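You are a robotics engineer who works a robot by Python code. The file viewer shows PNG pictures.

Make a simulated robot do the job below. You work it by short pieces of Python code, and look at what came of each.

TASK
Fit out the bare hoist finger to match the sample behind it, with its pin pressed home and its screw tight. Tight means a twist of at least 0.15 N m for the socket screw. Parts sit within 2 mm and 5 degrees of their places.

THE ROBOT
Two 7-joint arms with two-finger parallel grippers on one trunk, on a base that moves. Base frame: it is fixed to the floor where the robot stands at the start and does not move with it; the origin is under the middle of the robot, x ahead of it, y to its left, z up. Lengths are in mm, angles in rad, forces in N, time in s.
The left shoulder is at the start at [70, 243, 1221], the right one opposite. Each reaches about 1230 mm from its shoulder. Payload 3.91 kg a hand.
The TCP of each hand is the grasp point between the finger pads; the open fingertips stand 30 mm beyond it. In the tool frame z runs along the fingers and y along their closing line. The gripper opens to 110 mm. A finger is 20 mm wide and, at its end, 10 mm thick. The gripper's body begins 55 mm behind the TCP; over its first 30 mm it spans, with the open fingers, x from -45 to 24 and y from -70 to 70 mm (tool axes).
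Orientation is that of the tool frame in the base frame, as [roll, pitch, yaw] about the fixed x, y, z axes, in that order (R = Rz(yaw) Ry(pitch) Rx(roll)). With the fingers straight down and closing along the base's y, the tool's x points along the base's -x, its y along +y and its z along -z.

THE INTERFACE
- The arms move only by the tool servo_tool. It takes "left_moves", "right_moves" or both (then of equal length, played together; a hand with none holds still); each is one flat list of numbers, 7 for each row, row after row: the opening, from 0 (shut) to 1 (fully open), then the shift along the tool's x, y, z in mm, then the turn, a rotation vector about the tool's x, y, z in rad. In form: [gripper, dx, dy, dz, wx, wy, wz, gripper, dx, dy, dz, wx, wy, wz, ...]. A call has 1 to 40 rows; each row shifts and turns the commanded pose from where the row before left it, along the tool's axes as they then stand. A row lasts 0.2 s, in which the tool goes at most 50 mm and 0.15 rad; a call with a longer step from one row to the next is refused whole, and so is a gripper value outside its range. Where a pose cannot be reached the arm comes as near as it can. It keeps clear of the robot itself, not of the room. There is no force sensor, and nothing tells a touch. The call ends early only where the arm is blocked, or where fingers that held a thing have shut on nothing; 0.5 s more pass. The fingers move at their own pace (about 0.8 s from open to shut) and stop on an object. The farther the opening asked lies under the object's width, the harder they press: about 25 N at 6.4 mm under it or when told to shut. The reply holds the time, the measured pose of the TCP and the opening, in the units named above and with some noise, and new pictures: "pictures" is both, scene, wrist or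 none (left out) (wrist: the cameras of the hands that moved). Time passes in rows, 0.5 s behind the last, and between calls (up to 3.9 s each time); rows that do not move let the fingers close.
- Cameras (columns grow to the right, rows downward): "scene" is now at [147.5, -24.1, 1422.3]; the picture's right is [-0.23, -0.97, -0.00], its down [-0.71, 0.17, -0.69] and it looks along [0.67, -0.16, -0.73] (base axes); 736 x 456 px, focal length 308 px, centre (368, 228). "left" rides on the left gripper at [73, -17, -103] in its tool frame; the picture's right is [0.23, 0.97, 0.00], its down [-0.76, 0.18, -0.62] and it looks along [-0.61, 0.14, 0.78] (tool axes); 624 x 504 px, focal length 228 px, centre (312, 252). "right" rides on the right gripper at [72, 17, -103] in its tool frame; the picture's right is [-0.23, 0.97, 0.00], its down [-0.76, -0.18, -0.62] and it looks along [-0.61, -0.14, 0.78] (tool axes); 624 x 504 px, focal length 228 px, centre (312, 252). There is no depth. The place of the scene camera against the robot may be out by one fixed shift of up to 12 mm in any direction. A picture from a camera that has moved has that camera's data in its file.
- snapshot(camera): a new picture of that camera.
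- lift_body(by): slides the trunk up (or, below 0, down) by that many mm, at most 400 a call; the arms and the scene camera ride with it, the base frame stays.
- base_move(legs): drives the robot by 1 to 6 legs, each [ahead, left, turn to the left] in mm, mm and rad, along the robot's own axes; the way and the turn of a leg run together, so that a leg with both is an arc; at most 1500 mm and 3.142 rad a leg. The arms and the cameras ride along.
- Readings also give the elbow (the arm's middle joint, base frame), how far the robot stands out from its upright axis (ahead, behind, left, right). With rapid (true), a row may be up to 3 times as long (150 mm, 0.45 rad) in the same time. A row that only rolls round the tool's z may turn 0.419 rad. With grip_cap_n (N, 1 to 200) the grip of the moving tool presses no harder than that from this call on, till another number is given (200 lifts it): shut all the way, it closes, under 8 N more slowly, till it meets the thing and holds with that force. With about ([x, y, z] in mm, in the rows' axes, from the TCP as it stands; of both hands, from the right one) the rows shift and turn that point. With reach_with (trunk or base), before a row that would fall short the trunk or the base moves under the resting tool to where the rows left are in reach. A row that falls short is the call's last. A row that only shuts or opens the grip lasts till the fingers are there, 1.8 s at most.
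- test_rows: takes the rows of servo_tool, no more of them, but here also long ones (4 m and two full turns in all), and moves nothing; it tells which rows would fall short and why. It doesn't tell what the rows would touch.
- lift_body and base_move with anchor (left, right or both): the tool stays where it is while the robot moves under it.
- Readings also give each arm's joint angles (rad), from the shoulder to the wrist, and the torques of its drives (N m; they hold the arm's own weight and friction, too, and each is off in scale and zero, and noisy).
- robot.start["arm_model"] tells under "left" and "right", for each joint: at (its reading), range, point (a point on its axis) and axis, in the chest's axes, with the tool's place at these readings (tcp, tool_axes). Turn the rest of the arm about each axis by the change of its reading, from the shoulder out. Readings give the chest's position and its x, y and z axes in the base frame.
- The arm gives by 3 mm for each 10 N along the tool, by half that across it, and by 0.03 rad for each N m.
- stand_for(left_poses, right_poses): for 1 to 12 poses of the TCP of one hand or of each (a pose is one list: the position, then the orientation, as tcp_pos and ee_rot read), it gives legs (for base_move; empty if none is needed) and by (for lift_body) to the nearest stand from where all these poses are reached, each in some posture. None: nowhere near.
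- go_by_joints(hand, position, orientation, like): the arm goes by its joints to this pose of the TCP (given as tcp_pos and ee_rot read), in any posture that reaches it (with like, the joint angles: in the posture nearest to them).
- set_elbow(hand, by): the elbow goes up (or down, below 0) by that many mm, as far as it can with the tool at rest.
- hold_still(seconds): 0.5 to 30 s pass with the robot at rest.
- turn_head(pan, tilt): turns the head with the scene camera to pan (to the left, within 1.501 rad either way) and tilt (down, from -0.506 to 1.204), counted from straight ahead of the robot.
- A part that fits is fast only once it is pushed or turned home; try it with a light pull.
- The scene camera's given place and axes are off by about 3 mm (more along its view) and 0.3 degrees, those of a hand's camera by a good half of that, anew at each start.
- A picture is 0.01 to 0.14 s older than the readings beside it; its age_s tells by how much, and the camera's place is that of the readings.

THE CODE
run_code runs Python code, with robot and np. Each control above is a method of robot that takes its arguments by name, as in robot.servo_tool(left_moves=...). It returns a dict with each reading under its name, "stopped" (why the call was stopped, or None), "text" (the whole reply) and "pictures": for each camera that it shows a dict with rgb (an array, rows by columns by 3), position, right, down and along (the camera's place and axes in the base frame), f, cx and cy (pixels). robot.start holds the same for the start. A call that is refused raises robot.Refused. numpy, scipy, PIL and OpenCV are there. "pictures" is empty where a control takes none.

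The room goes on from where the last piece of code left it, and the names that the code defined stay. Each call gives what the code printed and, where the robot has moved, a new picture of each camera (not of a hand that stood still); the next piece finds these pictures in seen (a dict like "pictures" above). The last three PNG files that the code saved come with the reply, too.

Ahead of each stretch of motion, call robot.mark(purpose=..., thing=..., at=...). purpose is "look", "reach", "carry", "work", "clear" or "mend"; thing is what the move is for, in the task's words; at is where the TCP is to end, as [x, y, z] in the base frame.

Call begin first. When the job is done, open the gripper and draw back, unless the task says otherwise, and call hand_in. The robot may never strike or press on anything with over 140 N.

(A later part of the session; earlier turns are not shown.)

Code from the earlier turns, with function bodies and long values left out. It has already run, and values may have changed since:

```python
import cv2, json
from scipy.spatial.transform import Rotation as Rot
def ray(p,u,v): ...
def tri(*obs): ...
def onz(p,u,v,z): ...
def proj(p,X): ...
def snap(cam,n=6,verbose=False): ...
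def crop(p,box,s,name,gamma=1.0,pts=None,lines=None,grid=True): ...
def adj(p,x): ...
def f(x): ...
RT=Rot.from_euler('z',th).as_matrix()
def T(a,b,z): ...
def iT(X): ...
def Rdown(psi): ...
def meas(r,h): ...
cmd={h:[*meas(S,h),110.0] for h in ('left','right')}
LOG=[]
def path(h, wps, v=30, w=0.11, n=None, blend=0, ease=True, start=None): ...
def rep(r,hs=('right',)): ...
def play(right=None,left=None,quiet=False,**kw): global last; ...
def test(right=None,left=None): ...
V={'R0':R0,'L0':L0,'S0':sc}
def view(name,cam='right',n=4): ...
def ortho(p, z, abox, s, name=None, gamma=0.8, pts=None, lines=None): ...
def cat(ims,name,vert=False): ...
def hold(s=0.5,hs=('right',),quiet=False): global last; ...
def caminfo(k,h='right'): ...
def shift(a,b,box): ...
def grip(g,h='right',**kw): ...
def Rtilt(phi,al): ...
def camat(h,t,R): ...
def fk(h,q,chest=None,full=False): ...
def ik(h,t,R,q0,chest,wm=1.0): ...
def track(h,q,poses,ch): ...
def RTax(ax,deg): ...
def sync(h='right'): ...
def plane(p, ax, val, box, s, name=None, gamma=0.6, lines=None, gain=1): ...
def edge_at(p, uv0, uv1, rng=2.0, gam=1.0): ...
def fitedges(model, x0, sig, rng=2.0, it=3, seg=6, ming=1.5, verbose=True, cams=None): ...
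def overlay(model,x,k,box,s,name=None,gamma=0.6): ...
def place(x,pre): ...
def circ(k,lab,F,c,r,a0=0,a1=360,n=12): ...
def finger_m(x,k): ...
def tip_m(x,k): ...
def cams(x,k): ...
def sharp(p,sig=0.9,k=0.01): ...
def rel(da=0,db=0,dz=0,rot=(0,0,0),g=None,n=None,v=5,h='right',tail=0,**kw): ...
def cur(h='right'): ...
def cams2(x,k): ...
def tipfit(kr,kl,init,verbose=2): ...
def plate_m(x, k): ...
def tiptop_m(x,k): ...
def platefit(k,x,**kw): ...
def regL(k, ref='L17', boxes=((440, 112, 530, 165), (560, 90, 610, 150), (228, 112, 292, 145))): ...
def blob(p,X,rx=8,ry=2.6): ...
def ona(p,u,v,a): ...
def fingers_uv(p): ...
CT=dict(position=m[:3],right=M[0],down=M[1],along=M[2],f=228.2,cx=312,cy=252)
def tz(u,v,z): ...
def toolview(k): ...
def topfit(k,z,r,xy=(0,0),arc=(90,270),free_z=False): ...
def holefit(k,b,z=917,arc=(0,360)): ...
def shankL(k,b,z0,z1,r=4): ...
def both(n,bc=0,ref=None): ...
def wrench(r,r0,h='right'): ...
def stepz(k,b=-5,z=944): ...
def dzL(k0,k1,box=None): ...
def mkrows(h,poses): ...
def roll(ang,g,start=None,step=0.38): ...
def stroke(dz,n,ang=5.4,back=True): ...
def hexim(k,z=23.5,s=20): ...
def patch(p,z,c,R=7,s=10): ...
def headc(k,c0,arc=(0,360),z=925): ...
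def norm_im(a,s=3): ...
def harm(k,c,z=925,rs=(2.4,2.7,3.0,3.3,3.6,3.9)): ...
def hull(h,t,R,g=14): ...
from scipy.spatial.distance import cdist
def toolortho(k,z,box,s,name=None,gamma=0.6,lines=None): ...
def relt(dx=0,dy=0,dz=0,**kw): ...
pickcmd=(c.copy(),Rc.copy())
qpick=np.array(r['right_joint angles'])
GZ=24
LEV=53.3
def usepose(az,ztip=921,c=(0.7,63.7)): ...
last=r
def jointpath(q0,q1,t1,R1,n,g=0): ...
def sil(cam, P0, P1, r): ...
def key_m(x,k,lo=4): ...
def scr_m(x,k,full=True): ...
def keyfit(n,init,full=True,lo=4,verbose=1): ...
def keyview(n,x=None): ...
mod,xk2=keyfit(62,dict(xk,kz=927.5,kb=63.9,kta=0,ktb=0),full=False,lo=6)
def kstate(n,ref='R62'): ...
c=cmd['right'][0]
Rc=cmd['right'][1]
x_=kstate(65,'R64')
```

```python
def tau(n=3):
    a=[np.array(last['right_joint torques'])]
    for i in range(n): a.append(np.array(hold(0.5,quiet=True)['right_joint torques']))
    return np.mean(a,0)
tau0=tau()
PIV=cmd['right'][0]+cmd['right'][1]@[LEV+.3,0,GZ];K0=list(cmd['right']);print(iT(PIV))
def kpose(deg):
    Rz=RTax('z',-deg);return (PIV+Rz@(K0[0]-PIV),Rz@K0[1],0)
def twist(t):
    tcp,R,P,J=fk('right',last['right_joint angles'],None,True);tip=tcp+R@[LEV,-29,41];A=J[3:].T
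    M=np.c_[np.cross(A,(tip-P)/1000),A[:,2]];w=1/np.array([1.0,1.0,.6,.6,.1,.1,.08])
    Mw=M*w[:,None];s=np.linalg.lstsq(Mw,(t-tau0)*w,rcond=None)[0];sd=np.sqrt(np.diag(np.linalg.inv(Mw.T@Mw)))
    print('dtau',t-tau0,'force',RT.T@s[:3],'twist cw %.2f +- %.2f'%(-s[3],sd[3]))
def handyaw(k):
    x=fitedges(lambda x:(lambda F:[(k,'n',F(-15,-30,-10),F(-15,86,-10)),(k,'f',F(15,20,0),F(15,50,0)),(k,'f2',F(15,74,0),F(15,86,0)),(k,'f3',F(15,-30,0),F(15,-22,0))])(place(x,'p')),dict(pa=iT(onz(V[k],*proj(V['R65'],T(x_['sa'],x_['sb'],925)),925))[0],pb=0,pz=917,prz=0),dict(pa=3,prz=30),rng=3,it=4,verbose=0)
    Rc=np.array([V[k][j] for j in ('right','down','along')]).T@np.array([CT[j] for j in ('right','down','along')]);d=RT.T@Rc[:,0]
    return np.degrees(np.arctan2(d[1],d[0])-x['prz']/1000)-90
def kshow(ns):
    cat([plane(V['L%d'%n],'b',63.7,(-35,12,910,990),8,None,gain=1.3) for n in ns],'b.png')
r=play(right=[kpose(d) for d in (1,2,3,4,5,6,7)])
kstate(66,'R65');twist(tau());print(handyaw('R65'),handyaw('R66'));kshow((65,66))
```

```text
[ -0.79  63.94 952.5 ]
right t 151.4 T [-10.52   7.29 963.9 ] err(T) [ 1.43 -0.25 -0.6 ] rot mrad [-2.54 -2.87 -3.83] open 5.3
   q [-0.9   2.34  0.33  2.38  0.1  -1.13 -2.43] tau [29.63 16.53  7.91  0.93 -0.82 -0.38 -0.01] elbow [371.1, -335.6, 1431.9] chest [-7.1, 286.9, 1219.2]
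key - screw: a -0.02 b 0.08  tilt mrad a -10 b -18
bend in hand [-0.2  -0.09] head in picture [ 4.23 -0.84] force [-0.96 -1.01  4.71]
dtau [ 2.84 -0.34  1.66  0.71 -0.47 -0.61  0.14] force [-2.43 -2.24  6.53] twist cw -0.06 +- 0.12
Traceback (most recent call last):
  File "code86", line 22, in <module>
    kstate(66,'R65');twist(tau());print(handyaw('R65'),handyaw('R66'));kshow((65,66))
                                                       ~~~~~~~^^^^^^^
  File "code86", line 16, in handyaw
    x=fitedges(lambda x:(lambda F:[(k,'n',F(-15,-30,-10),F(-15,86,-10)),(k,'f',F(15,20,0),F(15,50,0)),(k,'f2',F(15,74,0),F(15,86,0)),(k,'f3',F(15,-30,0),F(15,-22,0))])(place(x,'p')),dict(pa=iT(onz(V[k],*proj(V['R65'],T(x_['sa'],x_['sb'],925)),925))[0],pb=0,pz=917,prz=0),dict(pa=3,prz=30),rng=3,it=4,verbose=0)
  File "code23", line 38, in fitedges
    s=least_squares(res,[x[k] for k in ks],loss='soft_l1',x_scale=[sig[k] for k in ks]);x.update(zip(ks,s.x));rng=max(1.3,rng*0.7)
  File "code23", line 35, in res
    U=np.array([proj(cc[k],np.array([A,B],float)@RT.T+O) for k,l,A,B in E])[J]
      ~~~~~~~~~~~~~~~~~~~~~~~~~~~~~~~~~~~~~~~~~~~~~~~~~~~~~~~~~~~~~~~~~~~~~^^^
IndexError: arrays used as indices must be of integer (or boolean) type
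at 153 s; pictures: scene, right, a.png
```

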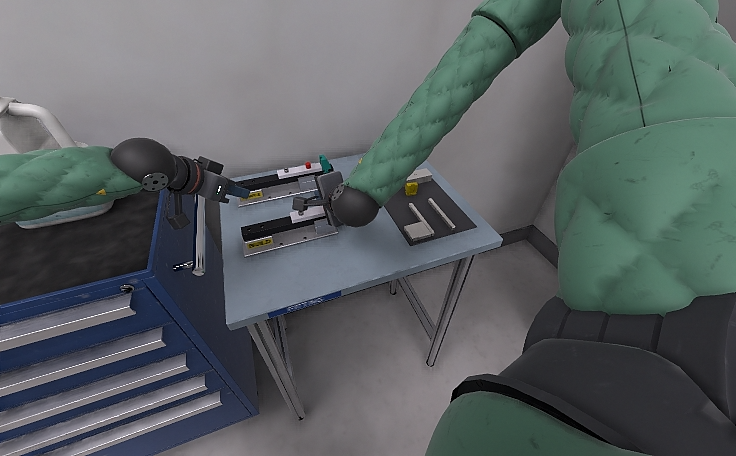

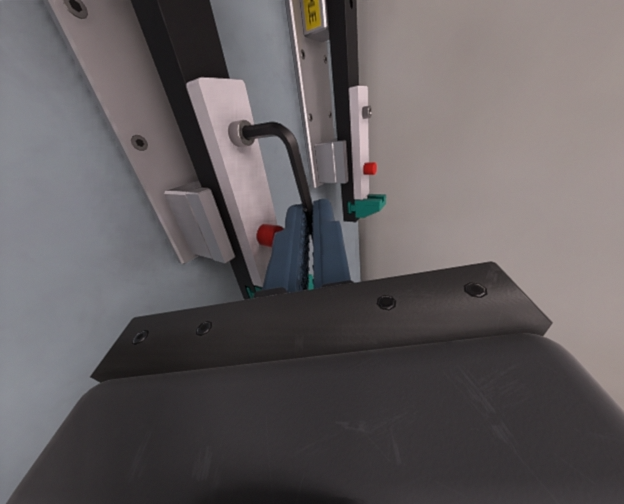

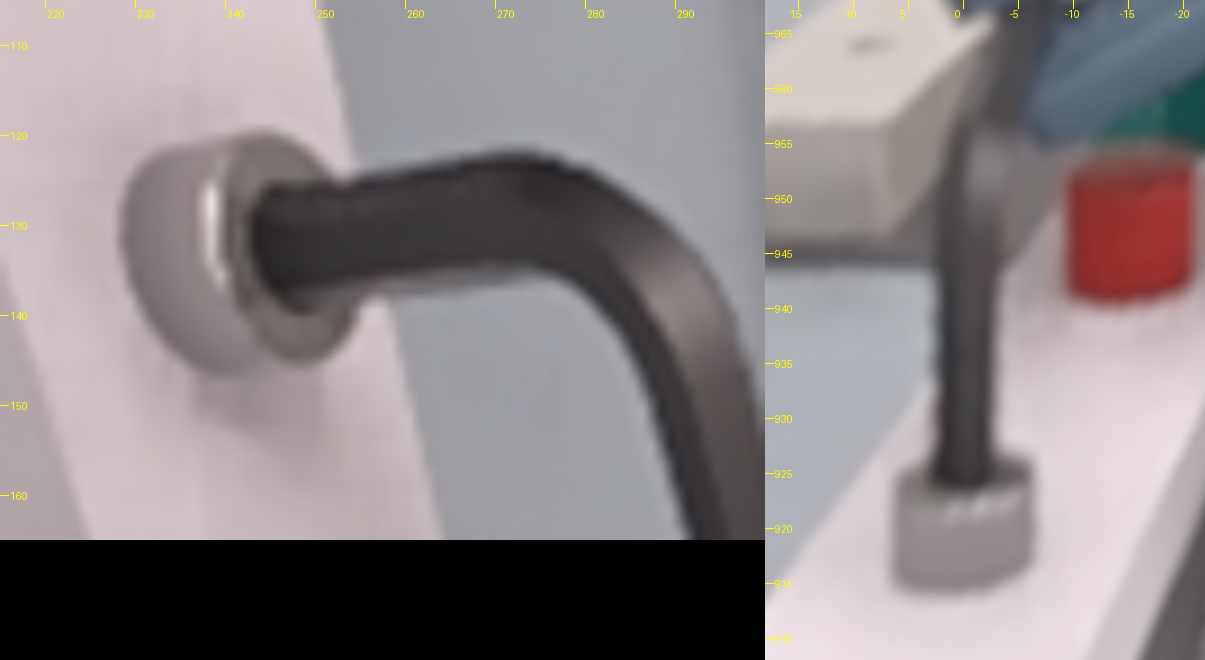

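```python
tau0=np.mean([l[0]['right_joint torques'] for l in LOG[-4:]],0)
def handyaw(k):
    # heading of the hand against the plate, from the picture alone
    p=V[k];best=None
    for pa in (-2,0,2):
        try:
            x=fitedges(lambda x:(lambda F:[(k,'f',F(15,20,0),F(15,50,0)),(k,'f2',F(15,74,0),F(15,86,0))])(place(x,'p')),dict(pa=pa,pb=0,pz=917,prz=0),dict(pa=3,prz=30),rng=3,it=4,verbose=0);best=x;break
        except Exception: pass
    Rc=np.array([p[j] for j in ('right','down','along')]).T@np.array([CT[j] for j in ('right','down','along')]);d=RT.T@Rc[:,0]
    return round(np.degrees(np.arctan2(d[1],d[0]))-90,2),None if best is None else round(np.degrees(np.arctan2(d[1],d[0])-best['prz']/1000)-90,2)
K0[0]=K0[0]-[0,0,.3]
r=play(right=[kpose(d) for d in (8,9,10,11,12,13)])
kstate(67,'R66');twist(tau(2));print([handyaw(k) for k in ('R65','R66','R67')]);kshow((65,66,67))
```

```text
right t 154.3 T [-17.56   9.25 962.8 ] err(T) [ 0.22  0.24 -1.4 ] rot mrad [ 3.09 -1.19 -2.11] open 5.4
   q [-0.93  2.37  0.36  2.39  0.18 -1.23 -2.38] tau [28.85 12.36  6.2   2.81 -0.13 -0.5   0.06] elbow [385.7, -322.4, 1430.1] chest [-5.0, 288.3, 1219.8]
key - screw: a 0.17 b 0.15  tilt mrad a -16 b -26
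bend in hand [-0.2   0.22] head in picture [-0.53  0.32] force [-4.38 -3.58  0.06]
dtau [-0.55 -3.57 -1.85  0.83  0.72 -0.17  0.04] force [-2.49 -2.38 -0.29] twist cw 0.34 +- 0.13
[(np.float64(16.57), np.float64(16.79)), (np.float64(9.73), np.float64(9.92)), (np.float64(3.89), np.float64(4.46))]
at 155 s; pictures: scene, right, a.png, b.png
```

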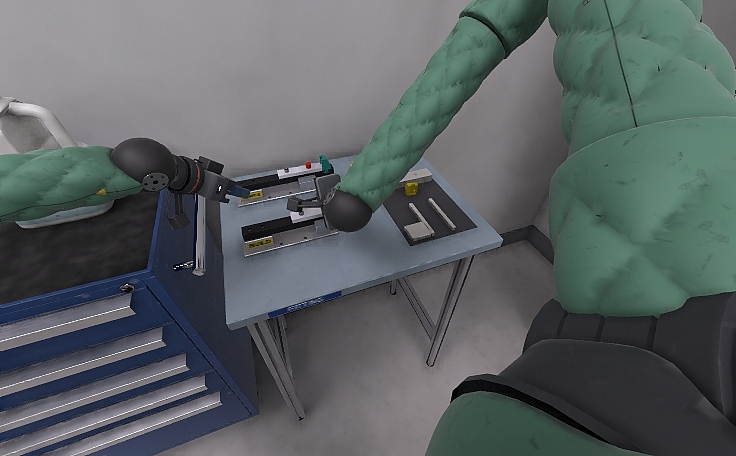

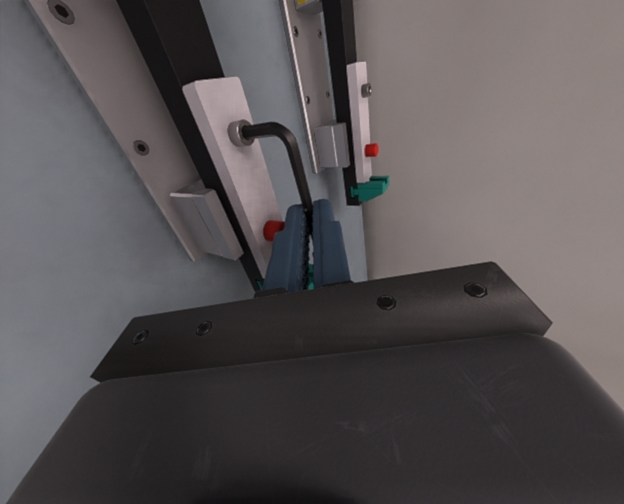

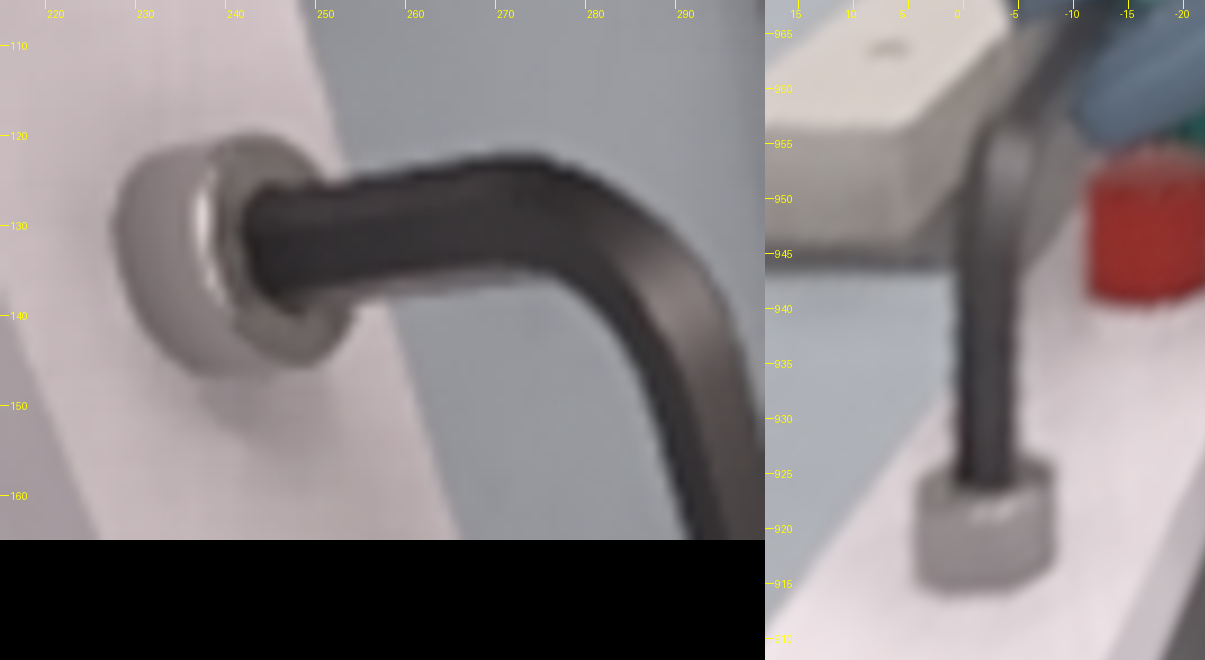

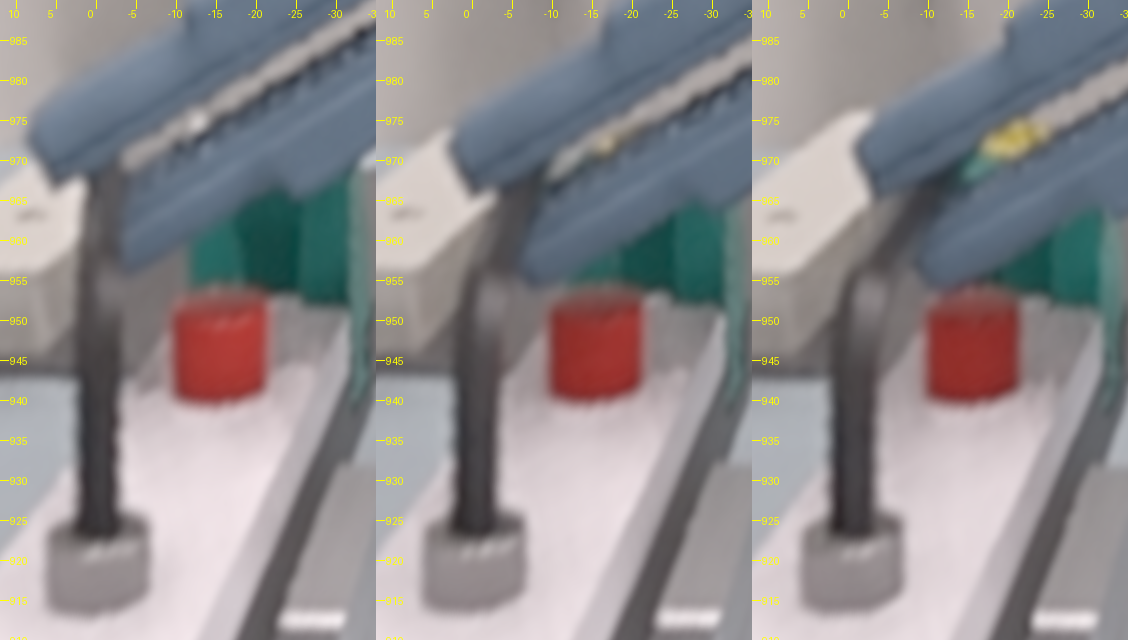

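```python
r=play(right=[kpose(d) for d in (14,15,16,17,18)])
kstate(68,'R66');twist(tau(3));print([handyaw(k) for k in ('R66','R67','R68')]);kshow((66,67,68))
```

```text
right t 156.6 T [-22.52   9.59 962.7 ] err(T) [-0.01 -1.11 -1.5 ] rot mrad [ -4.15  -6.3  -11.83] open 5.4
   q [-0.96  2.4   0.41  2.39  0.27 -1.33 -2.35] tau [28.23 13.82  6.13  3.85 -0.34  0.77 -0.15] elbow [401.0, -307.7, 1427.4] chest [-6.7, 287.0, 1221.9]
key - screw: a 0.07 b 0.08  tilt mrad a -19 b -18
bend in hand [-0.26  0.13] head in picture [-0.93 -0.01] force [-3.81  1.98 -4.76]
dtau [-2.43 -2.4  -1.31  3.17  0.44  1.13  0.  ] force [-4.25  2.3  -2.9 ] twist cw 0.28 +- 0.13
[(np.float64(9.73), np.float64(9.92)), (np.float64(3.89), np.float64(4.46)), (np.float64(-1.67), np.float64(-1.2))]
at 158 s; pictures: scene, right, a.png, b.png
```

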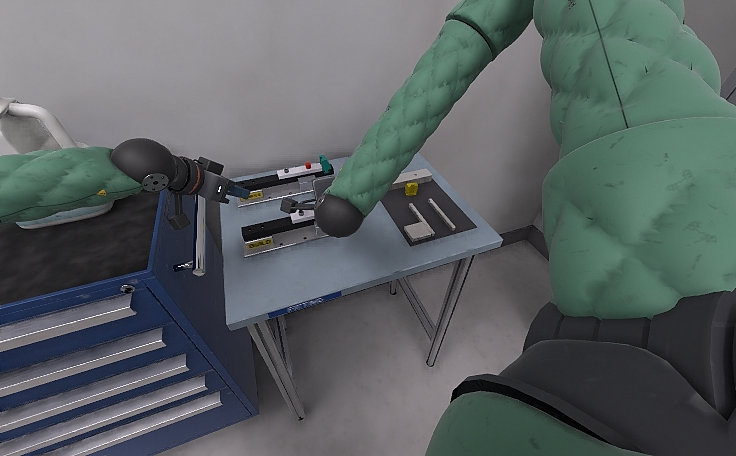

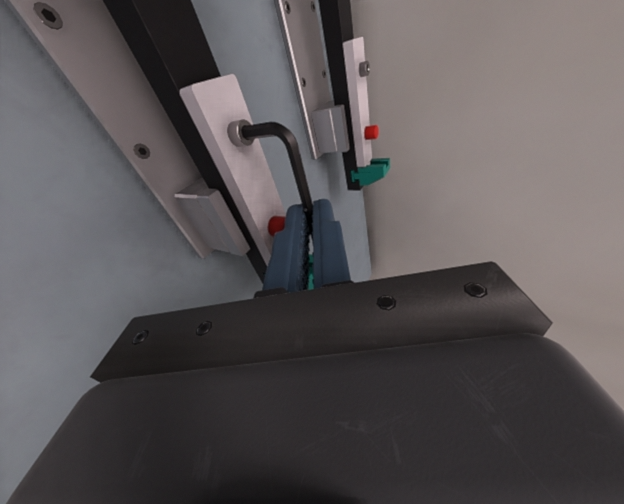

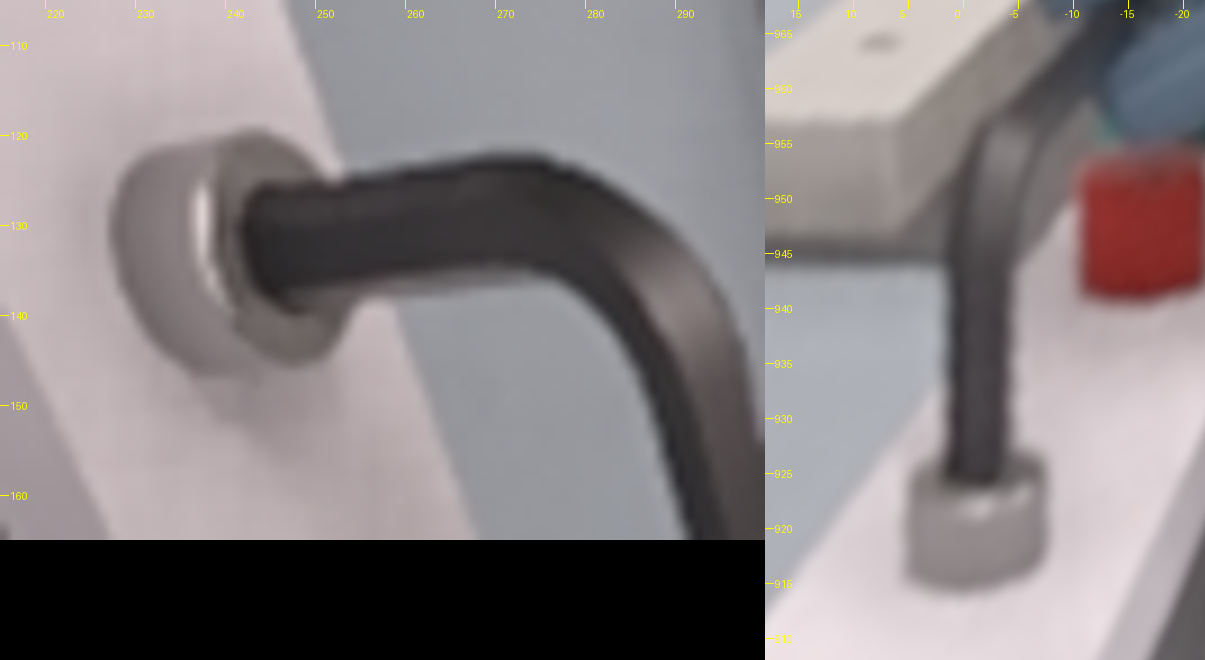

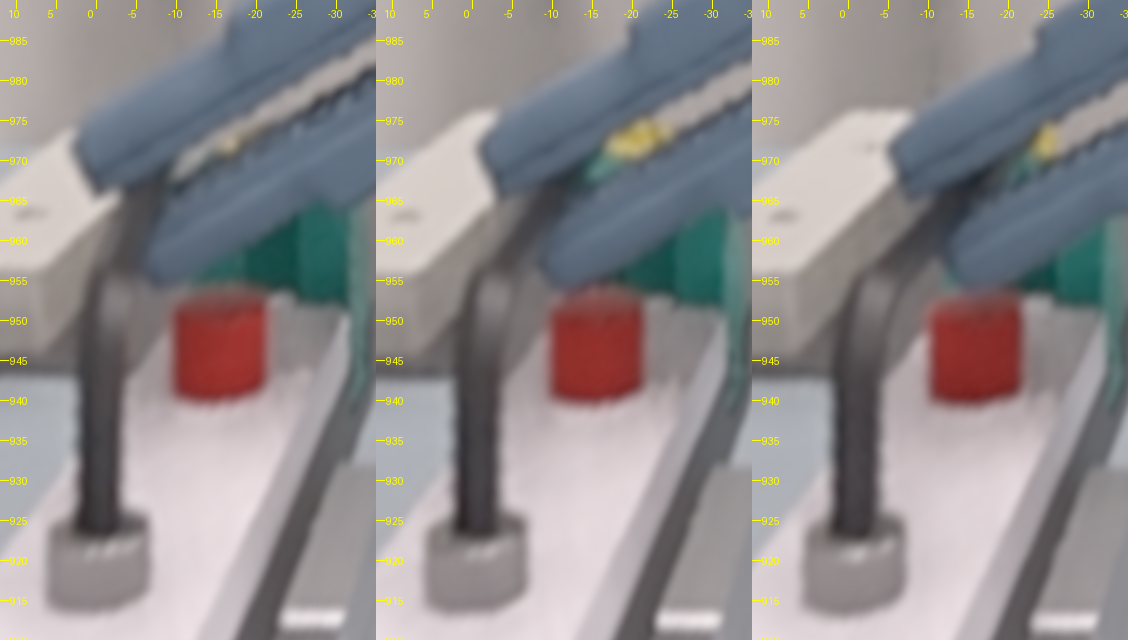

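```python
test(right=[kpose(d) for d in range(20,62,3)])
r=play(right=[kpose(d) for d in (19,20,21,22,23,24)])
kstate(69,'R66');twist(tau(3));print([handyaw(k) for k in ('R67','R68','R69')]);kshow((67,68,69))
```

```text
every row is in reach
right t 159.6 T [-25.93  12.72 962.8 ] err(T) [ 2.02 -0.55 -1.4 ] rot mrad [-2.9  -7.09 -4.12] open 5.4
   q [-0.99  2.43  0.44  2.39  0.36 -1.42 -2.3 ] tau [29.03 11.46  7.54  4.27 -0.04  1.28 -0.08] elbow [418.9, -295.8, 1424.6] chest [-6.8, 287.2, 1221.8]
key - screw: a 0.20 b -0.07  tilt mrad a -32 b -7
bend in hand [-0.94  0.7 ] head in picture [-2.05  0.5 ] force [-4.69  3.26 -6.62]
dtau [-1.61 -4.4  -1.28  3.15  0.83  1.52 -0.01] force [-4.2   3.45 -5.22] twist cw 0.51 +- 0.13
[(np.float64(3.89), np.float64(4.46)), (np.float64(-1.67), np.float64(-1.2)), (np.float64(-7.15), np.float64(-6.64))]
at 161 s; pictures: scene, right, a.png, b.png
```

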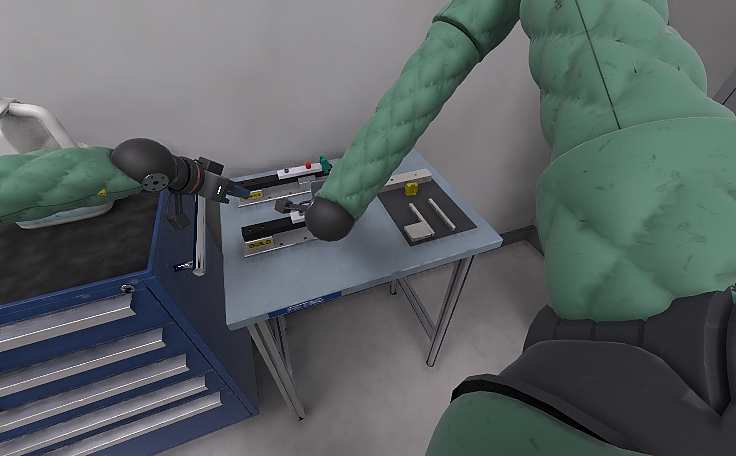

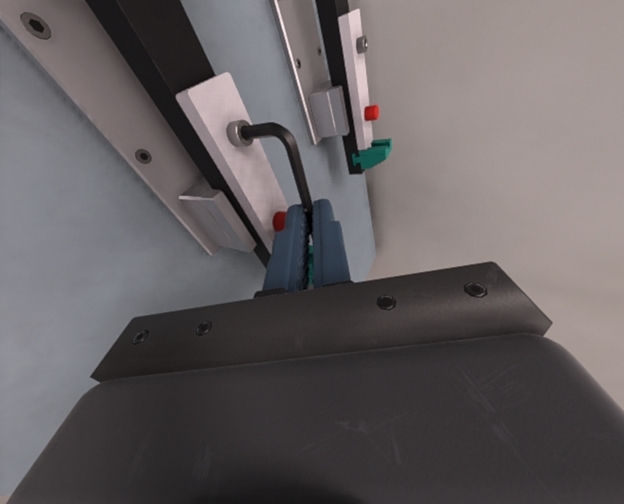

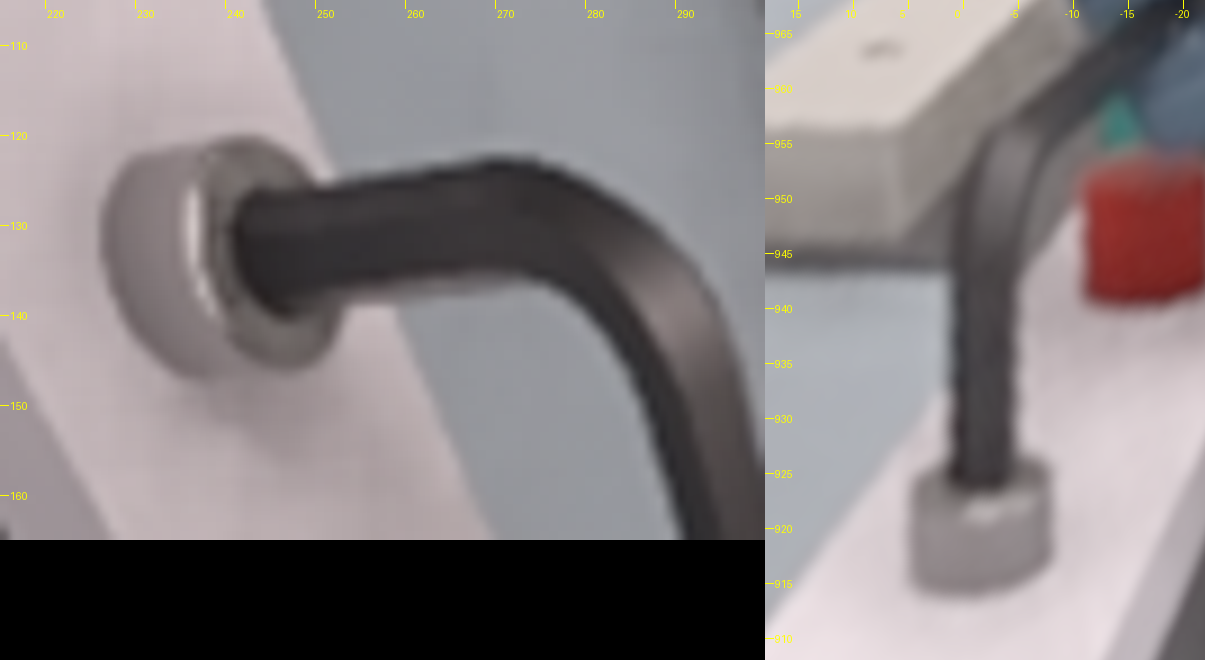

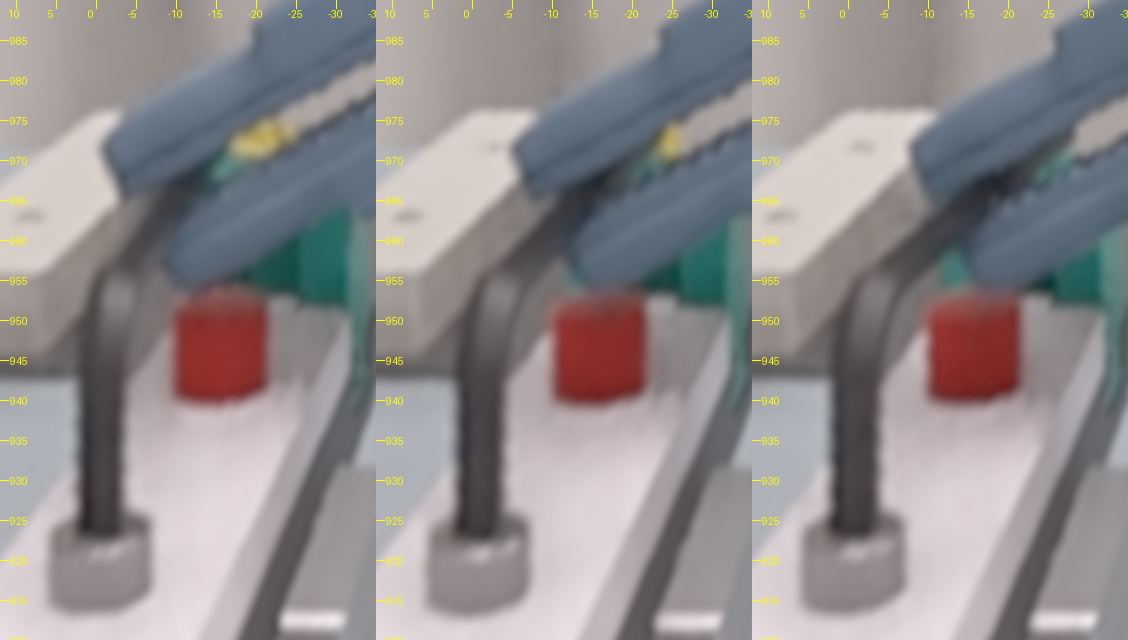

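```python
r=play(right=[kpose(d) for d in (25,26,27,28)])
kstate(70,'R66');twist(tau(3));print([handyaw(k) for k in ('R68','R69','R70')]);kshow((68,69,70))
cat([toolortho(k,24,(-15,70,-10,35),9) for k in ('R66','R69','R70')],'c.png')
```

```text
right t 162.2 T [-29.07  14.79 964.1 ] err(T) [ 2.35 -0.5  -0.1 ] rot mrad [-10.84  -8.46  -4.26] open 5.4
   q [-1.    2.46  0.47  2.38  0.43 -1.48 -2.27] tau [28.27 12.56  8.33  4.48 -0.37  1.73  0.01] elbow [430.0, -286.2, 1424.2] chest [-6.8, 286.9, 1221.9]
key - screw: a 0.08 b 0.03  tilt mrad a -31 b -14
bend in hand [-1.68  1.22] head in picture [-3.07  0.52] force [-4.32  6.04 -7.56]
dtau [-1.73 -3.24  0.17  3.9   0.34  2.17  0.07] force [-4.47  6.92 -5.42] twist cw 0.52 +- 0.13
[(np.float64(-1.67), np.float64(-1.2)), (np.float64(-7.15), np.float64(-6.64)), (np.float64(-11.13), np.float64(-10.95))]
at 164 s; pictures: scene, right, a.png, b.png, c.png
```

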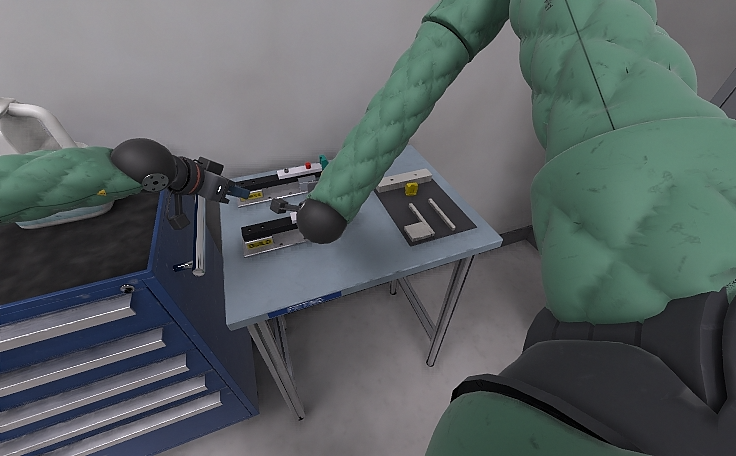

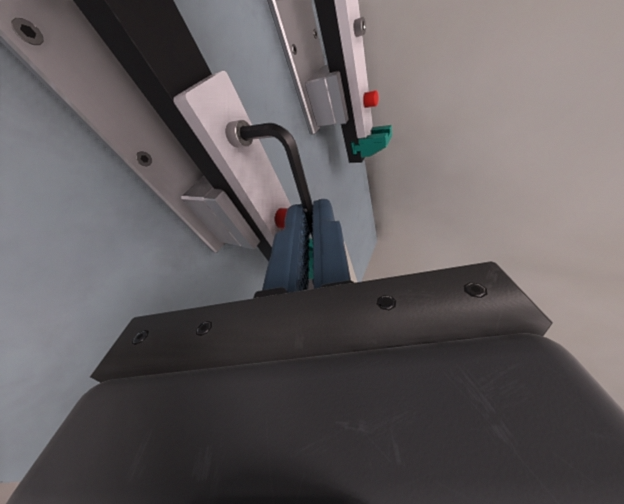

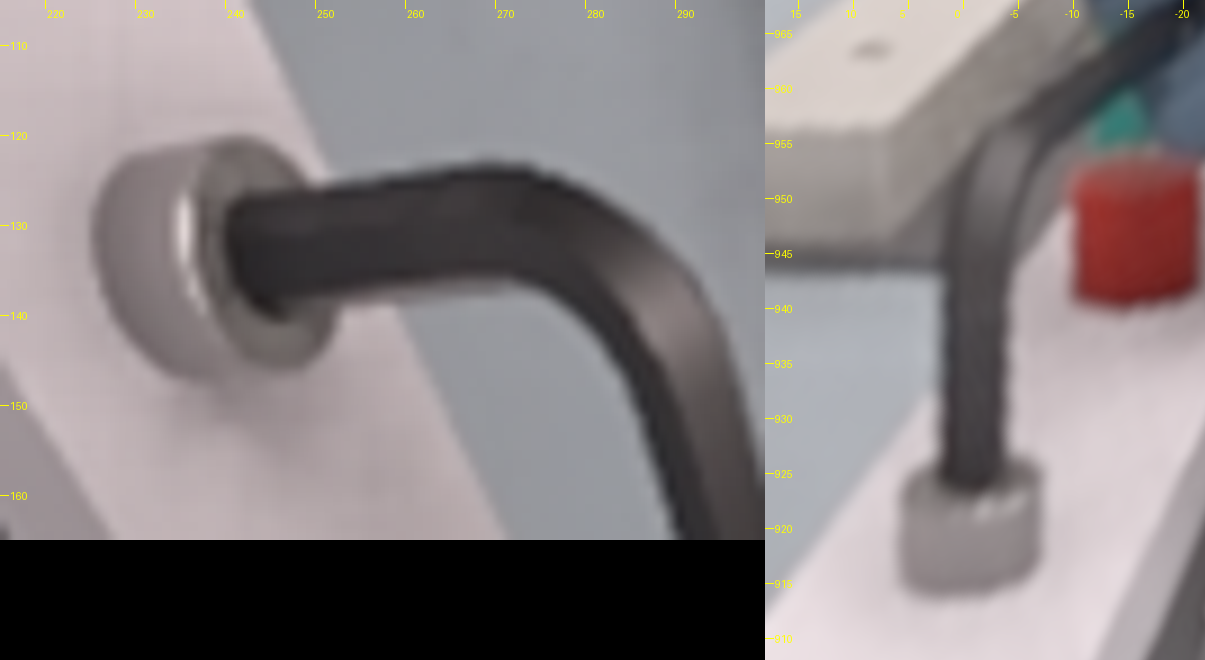

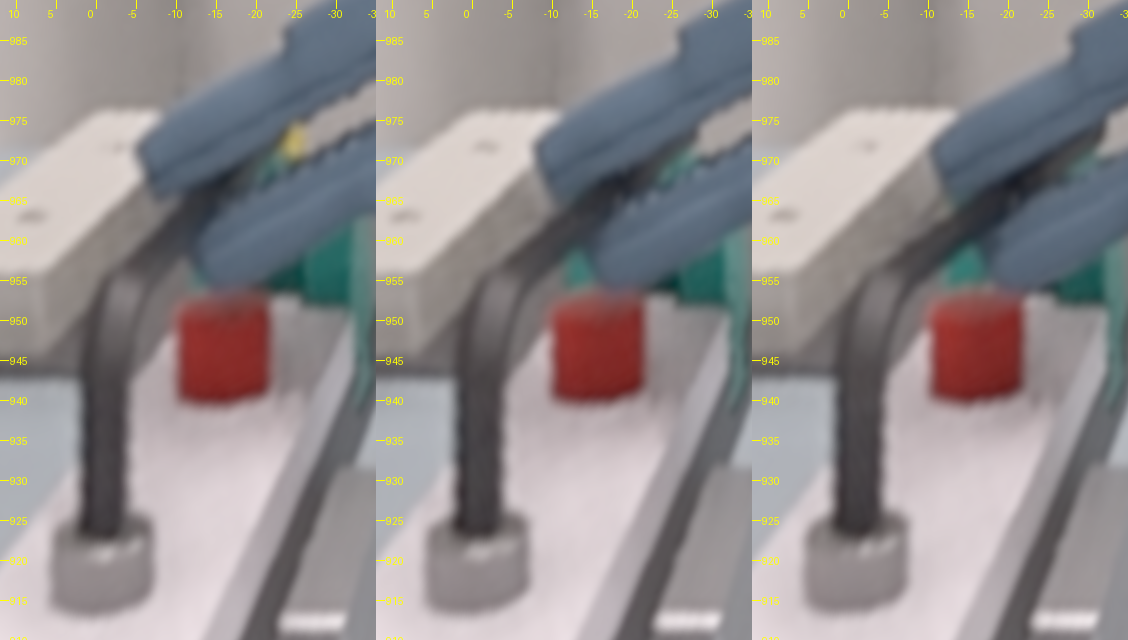

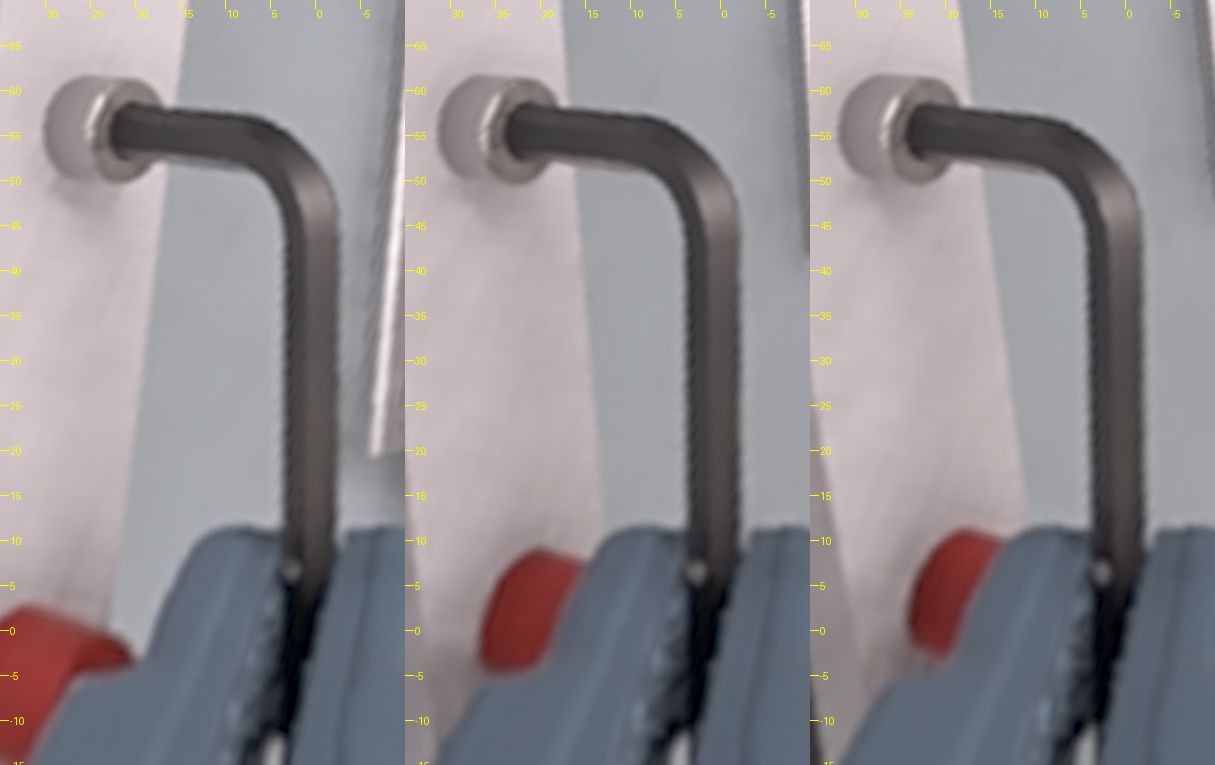

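```python
ref=V['L65']
def stat(k): return shift('L65',k,(215,40,330,125))
def tippix(k): 
    t,R,_=V[k]['cmd']['right'];return proj(ref,t+R@[0,9,29])
def ecc2(a,b,ca,cb,hw=(7,6)):
    A=cv2.getRectSubPix(np.float32(V[a]['rgb'].mean(2)),(2*hw[0],2*hw[1]),tuple(ca-.5));B=cv2.getRectSubPix(np.float32(V[b]['rgb'].mean(2)),(2*hw[0]+12,2*hw[1]+12),tuple(cb-.5))
    w=np.float32([[1,0,6],[0,1,6]]);return cv2.findTransformECC(A,B,w,cv2.MOTION_TRANSLATION,(3,200,1e-6),None,1)[1][:,2]-6
acc=np.zeros(2);ks=['L62','L64','L65','L66','L67','L68','L69','L70']
for a,b in zip(ks,ks[1:]):
    ca=tippix(a)+stat(a)+acc;cb=tippix(b)+stat(b)+acc;acc=acc+ecc2(a,b,ca,cb)
    t,R,_=V[b]['cmd']['right'];X_=t+R@[0,9,29];hz=R[:,2]*[1,1,0];hz/=np.linalg.norm(hz)
    Jm=np.array([proj(ref,X_+hz)-proj(ref,X_),proj(ref,X_+[0,0,1])-proj(ref,X_)]).T
    print(b,'lag along the swing, height',np.linalg.solve(Jm,acc))
```

```text
L64 lag along the swing, height [0.87 1.17]
L65 lag along the swing, height [0.65 2.84]
L66 lag along the swing, height [ 0.55 -0.23]
L67 lag along the swing, height [ 2.49 -0.2 ]
L68 lag along the swing, height [2.92 0.6 ]
L69 lag along the swing, height [5.55 0.41]
L70 lag along the swing, height [7.12 0.72]
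at 164 s; pictures: none, as the robot has not moved
```

```python
def kp(d,off): 
    p,R,g=kpose(d);return (p+RT@np.array(off,float),R,g)
r=play(right=[kp(29,(0,-.3,0)),kp(30,(0,-.6,.1)),kp(31,(0,-.8,.2))])
kstate(71,'R66');twist(tau(3));print([handyaw(k) for k in ('R70','R71')])
r=play(right=[kp(30,(0,-.8,.3)),kp(29,(0,-.8,.4)),kp(28,(0,-.8,.5))])
kstate(72,'R66');twist(tau(2));print([handyaw(k) for k in ('R72',)]);kshow((70,71,72))
```

```text
right t 164.8 T [-33.16  16.18 963.2 ] err(T) [ 0.76  0.02 -1.2 ] rot mrad [-10.29  -3.99  -6.92] open 5.4
   q [-1.02  2.47  0.5   2.38  0.48 -1.52 -2.25] tau [29.15 12.77  8.49  3.93 -0.75  1.03  0.33] elbow [434.3, -280.1, 1419.7] chest [-6.4, 287.7, 1219.5]
key - screw: a 0.02 b -0.01  tilt mrad a -39 b -16
bend in hand [-2.04  1.42] head in picture [-3.08  0.55] force [-3.55  4.93 -3.91]
dtau [ 0.11 -4.94  0.56  2.58  0.22  1.41  0.19] force [-3.05  5.25 -3.02] twist cw 0.57 +- 0.14
[(np.float64(-11.13), np.float64(-10.95)), (np.float64(-14.47), np.float64(-13.75))]
right t 167.1 T [-28.98  15.22 962.6 ] err(T) [ 2.44  0.74 -2.1 ] rot mrad [ -4.59  -2.55 -10.3 ] open 5.4
   q [-1.01  2.45  0.48  2.39  0.44 -1.48 -2.27] tau [31.96 11.9   9.64  2.89 -0.91  0.06  0.07] elbow [427.9, -283.1, 1420.7] chest [-6.3, 287.9, 1219.5]
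key - screw: a -0.07 b 0.17  tilt mrad a -41 b -22
bend in hand [-1.13  0.79] head in picture [-1.91 -0.1 ] force [-3.21  2.37  1.03]
dtau [ 2.16 -5.02  0.52  1.23 -0.06  0.43 -0.04] force [-1.93  0.85  0.45] twist cw -0.05 +- 0.13
[(np.float64(-11.72), np.float64(-11.67))]
at 168 s; pictures: scene, a.png, b.png
```

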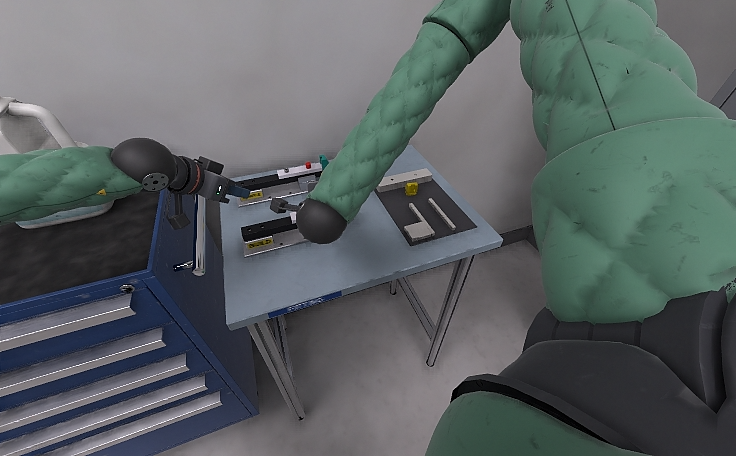

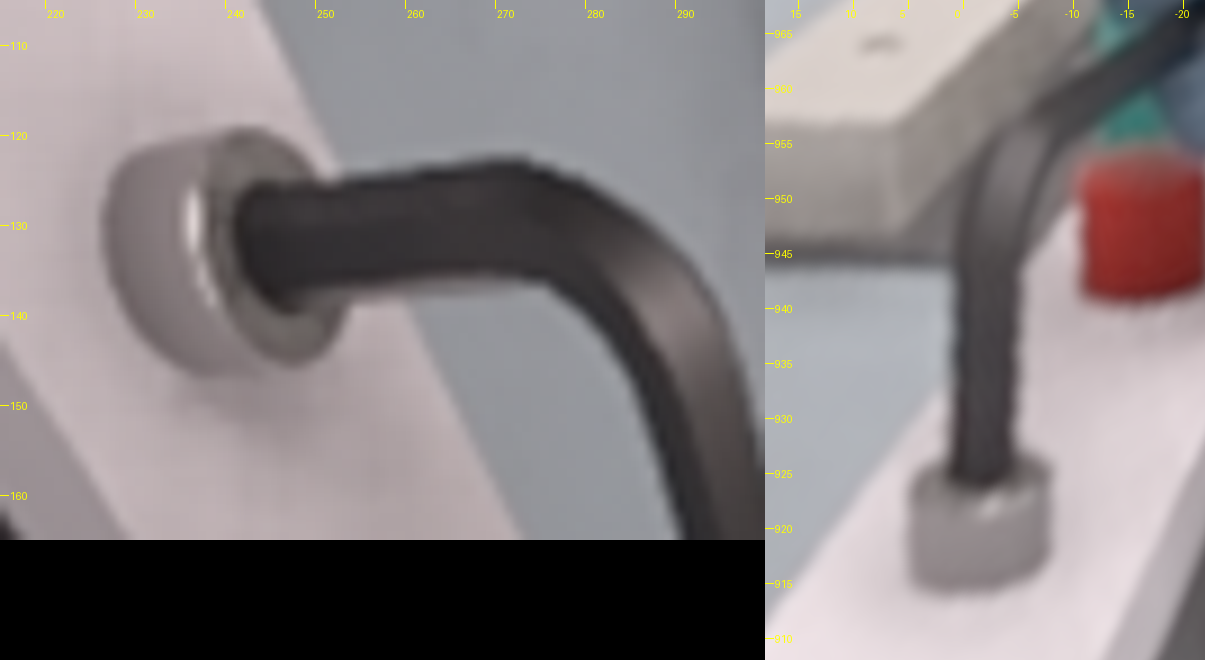

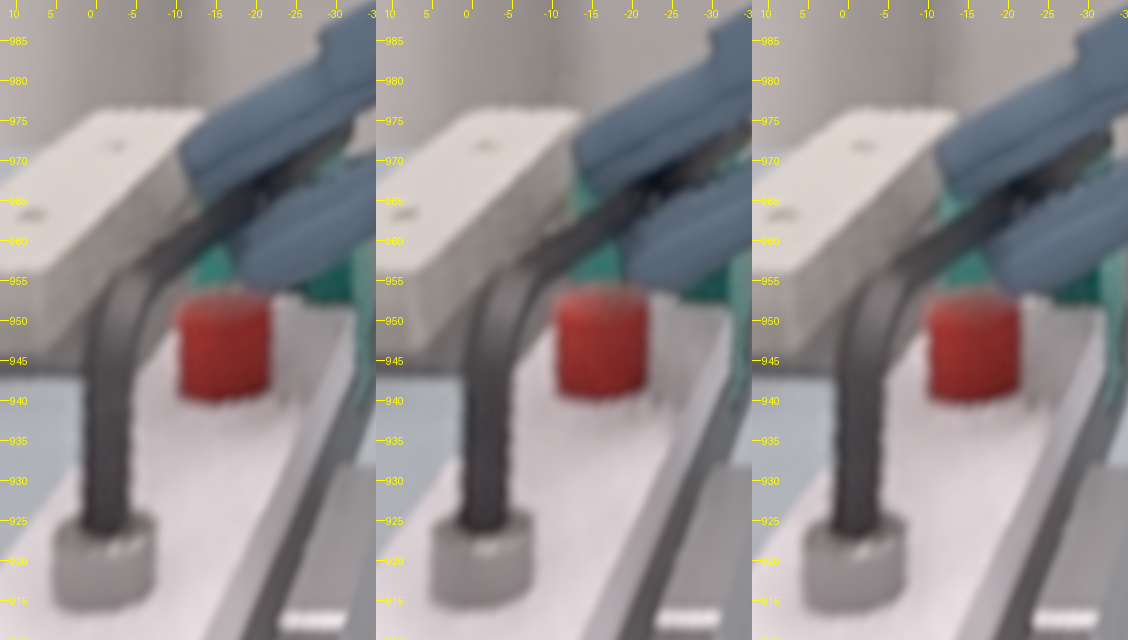

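```python
robot.mark(purpose='carry',thing='hex key',at=pickcmd[0].tolist())
c=cmd['right'][0];Rc=cmd['right'][1]
r=play(right=[(c+RT@np.array(d),Rc,0) for d in ((.3,0,.5),(.5,0,1.5),(.5,0,2.7),(.5,0,4),(.5,0,5.5),(.4,0,7))])
view('R73');view('L73','left',4);keyview(73);print(shift('R72','R73',(262,116,298,150)),wrench(last,V['R72']['rd']))
```

```text
right t 169.7 T [-31.85  14.36 968.  ] err(T) [-0.83 -0.13 -3.7 ] rot mrad [ 1.69 -1.76 -7.31] open 5.4
   q [-0.99  2.45  0.47  2.39  0.44 -1.47 -2.28] tau [31.74  9.56  8.54  1.63 -0.65 -0.47 -0.12] elbow [422.9, -286.7, 1426.9] chest [-7.4, 288.2, 1219.8]
[-0.08 -0.12] [ 1.73 -3.3   0.05]
at 170 s; pictures: scene, right, a.png
```

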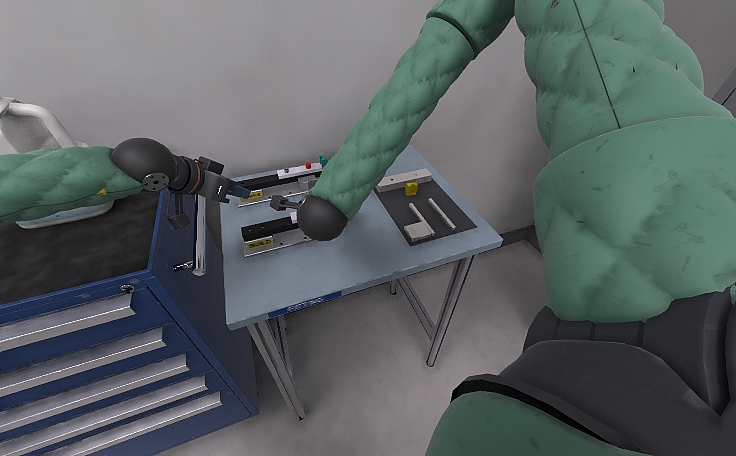

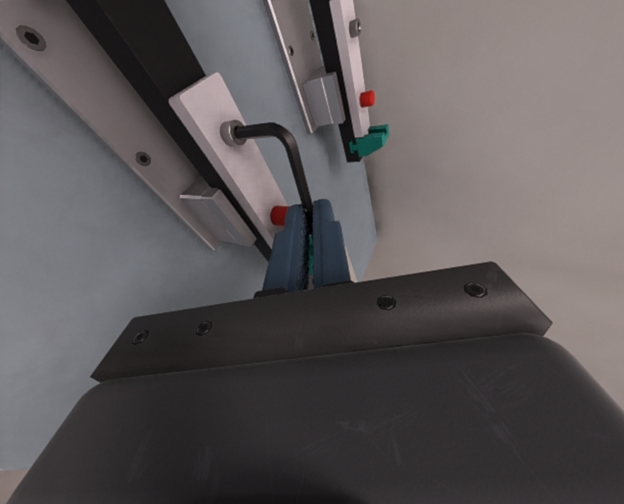

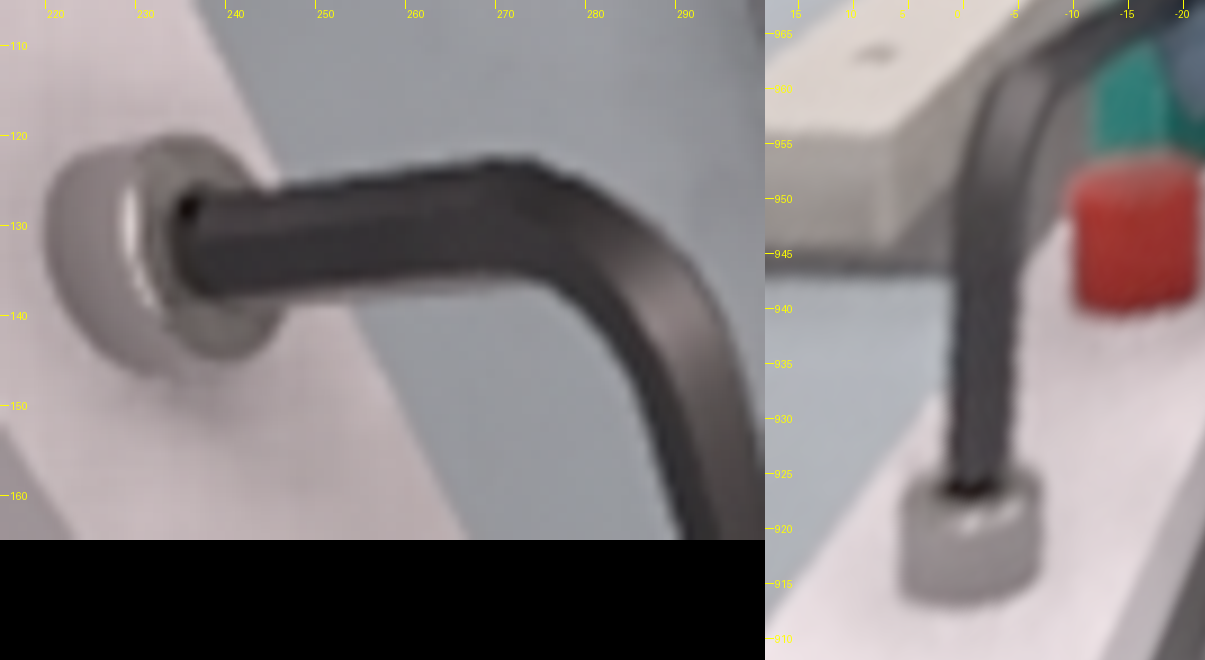

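```python
c=cmd['right'][0];Rc=cmd['right'][1]
up=[(c+[0,0,d],Rc,0) for d in (4,12,23,34)]
qa,e,m=ik('right',up[-1][0],Rc,np.array(last['right_joint angles']),None,wm=0.02)
tP=pickcmd[0]+RT@[0,5,90];qb,e2,m2=ik('right',tP,pickcmd[1],qpick,None,wm=0.02);print(qa,qb)
save=list(cmd['right']);cmd['right']=list(up[-1]);pj=jointpath(qa,qb,tP,pickcmd[1],28);cmd['right']=save
dn=path('right',[(pickcmd[0]+[0,0,10],None,None)],start=pj[-1],n=5)
ps=up+pj+dn;print(len(ps),np.abs(mkrows('right',ps)).max(0))
for t,R,_ in ps[3::3]:
    H=iT(hull('right',t,R));print(np.round(iT(t)),'tip',np.round(iT(t+R@[54,-30,41])),'low',round(H[:,2].min()),'left',round(cdist(hull('left',*cmd['left']),np.r_[hull('right',t,R),[t+R@[54,-30,41]]]).min()))
test(right=ps)
test(right=ps+[(ps[-1][0],ps[-1][1]@Rot.from_rotvec([0,0,2.5]).as_matrix(),0)])
```

```text
[-0.92  2.42  0.48  2.39  0.49 -1.43 -2.34] [-0.69  1.8   0.41  1.89 -1.15  1.64 -0.91]
37 [ 0.   32.81 13.11 22.62  0.08  0.1   0.07]
[ -31.   14. 1006.] tip [ -1.  64. 959.] low 973 left 44
[  -7.   41. 1006.] tip [ 17. 103. 972.] low 968 left 39
[  15.   73. 1017.] tip [  24.  145. 1001.] low 975 left 21
[  19.   88. 1029.] tip [  13.  162. 1027.] low 988 left 19
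[  10.   82. 1035.] tip [ -11.  153. 1040.] low 1000 left 38
[  -7.   51. 1029.] tip [ -39.  117. 1037.] low 999 left 56
[ -25.   -5. 1013.] tip [ -65.   57. 1020.] low 984 left 119
[-41. -82. 995.] tip [-85. -23. 995.] low 963 left 202
[ -56. -176.  981.] tip [-101. -118.  973.] low 946 left 259
[ -70. -267.  980.] tip [-115. -211.  961.] low 945 left 326
[ -72. -280.  954.] tip [-117. -224.  933.] low 919 left 337
[ -72. -283.  901.] tip [-117. -228.  880.] low 866 left 345
every row is in reach
every row is in reach
at 170 s; pictures: scene
```

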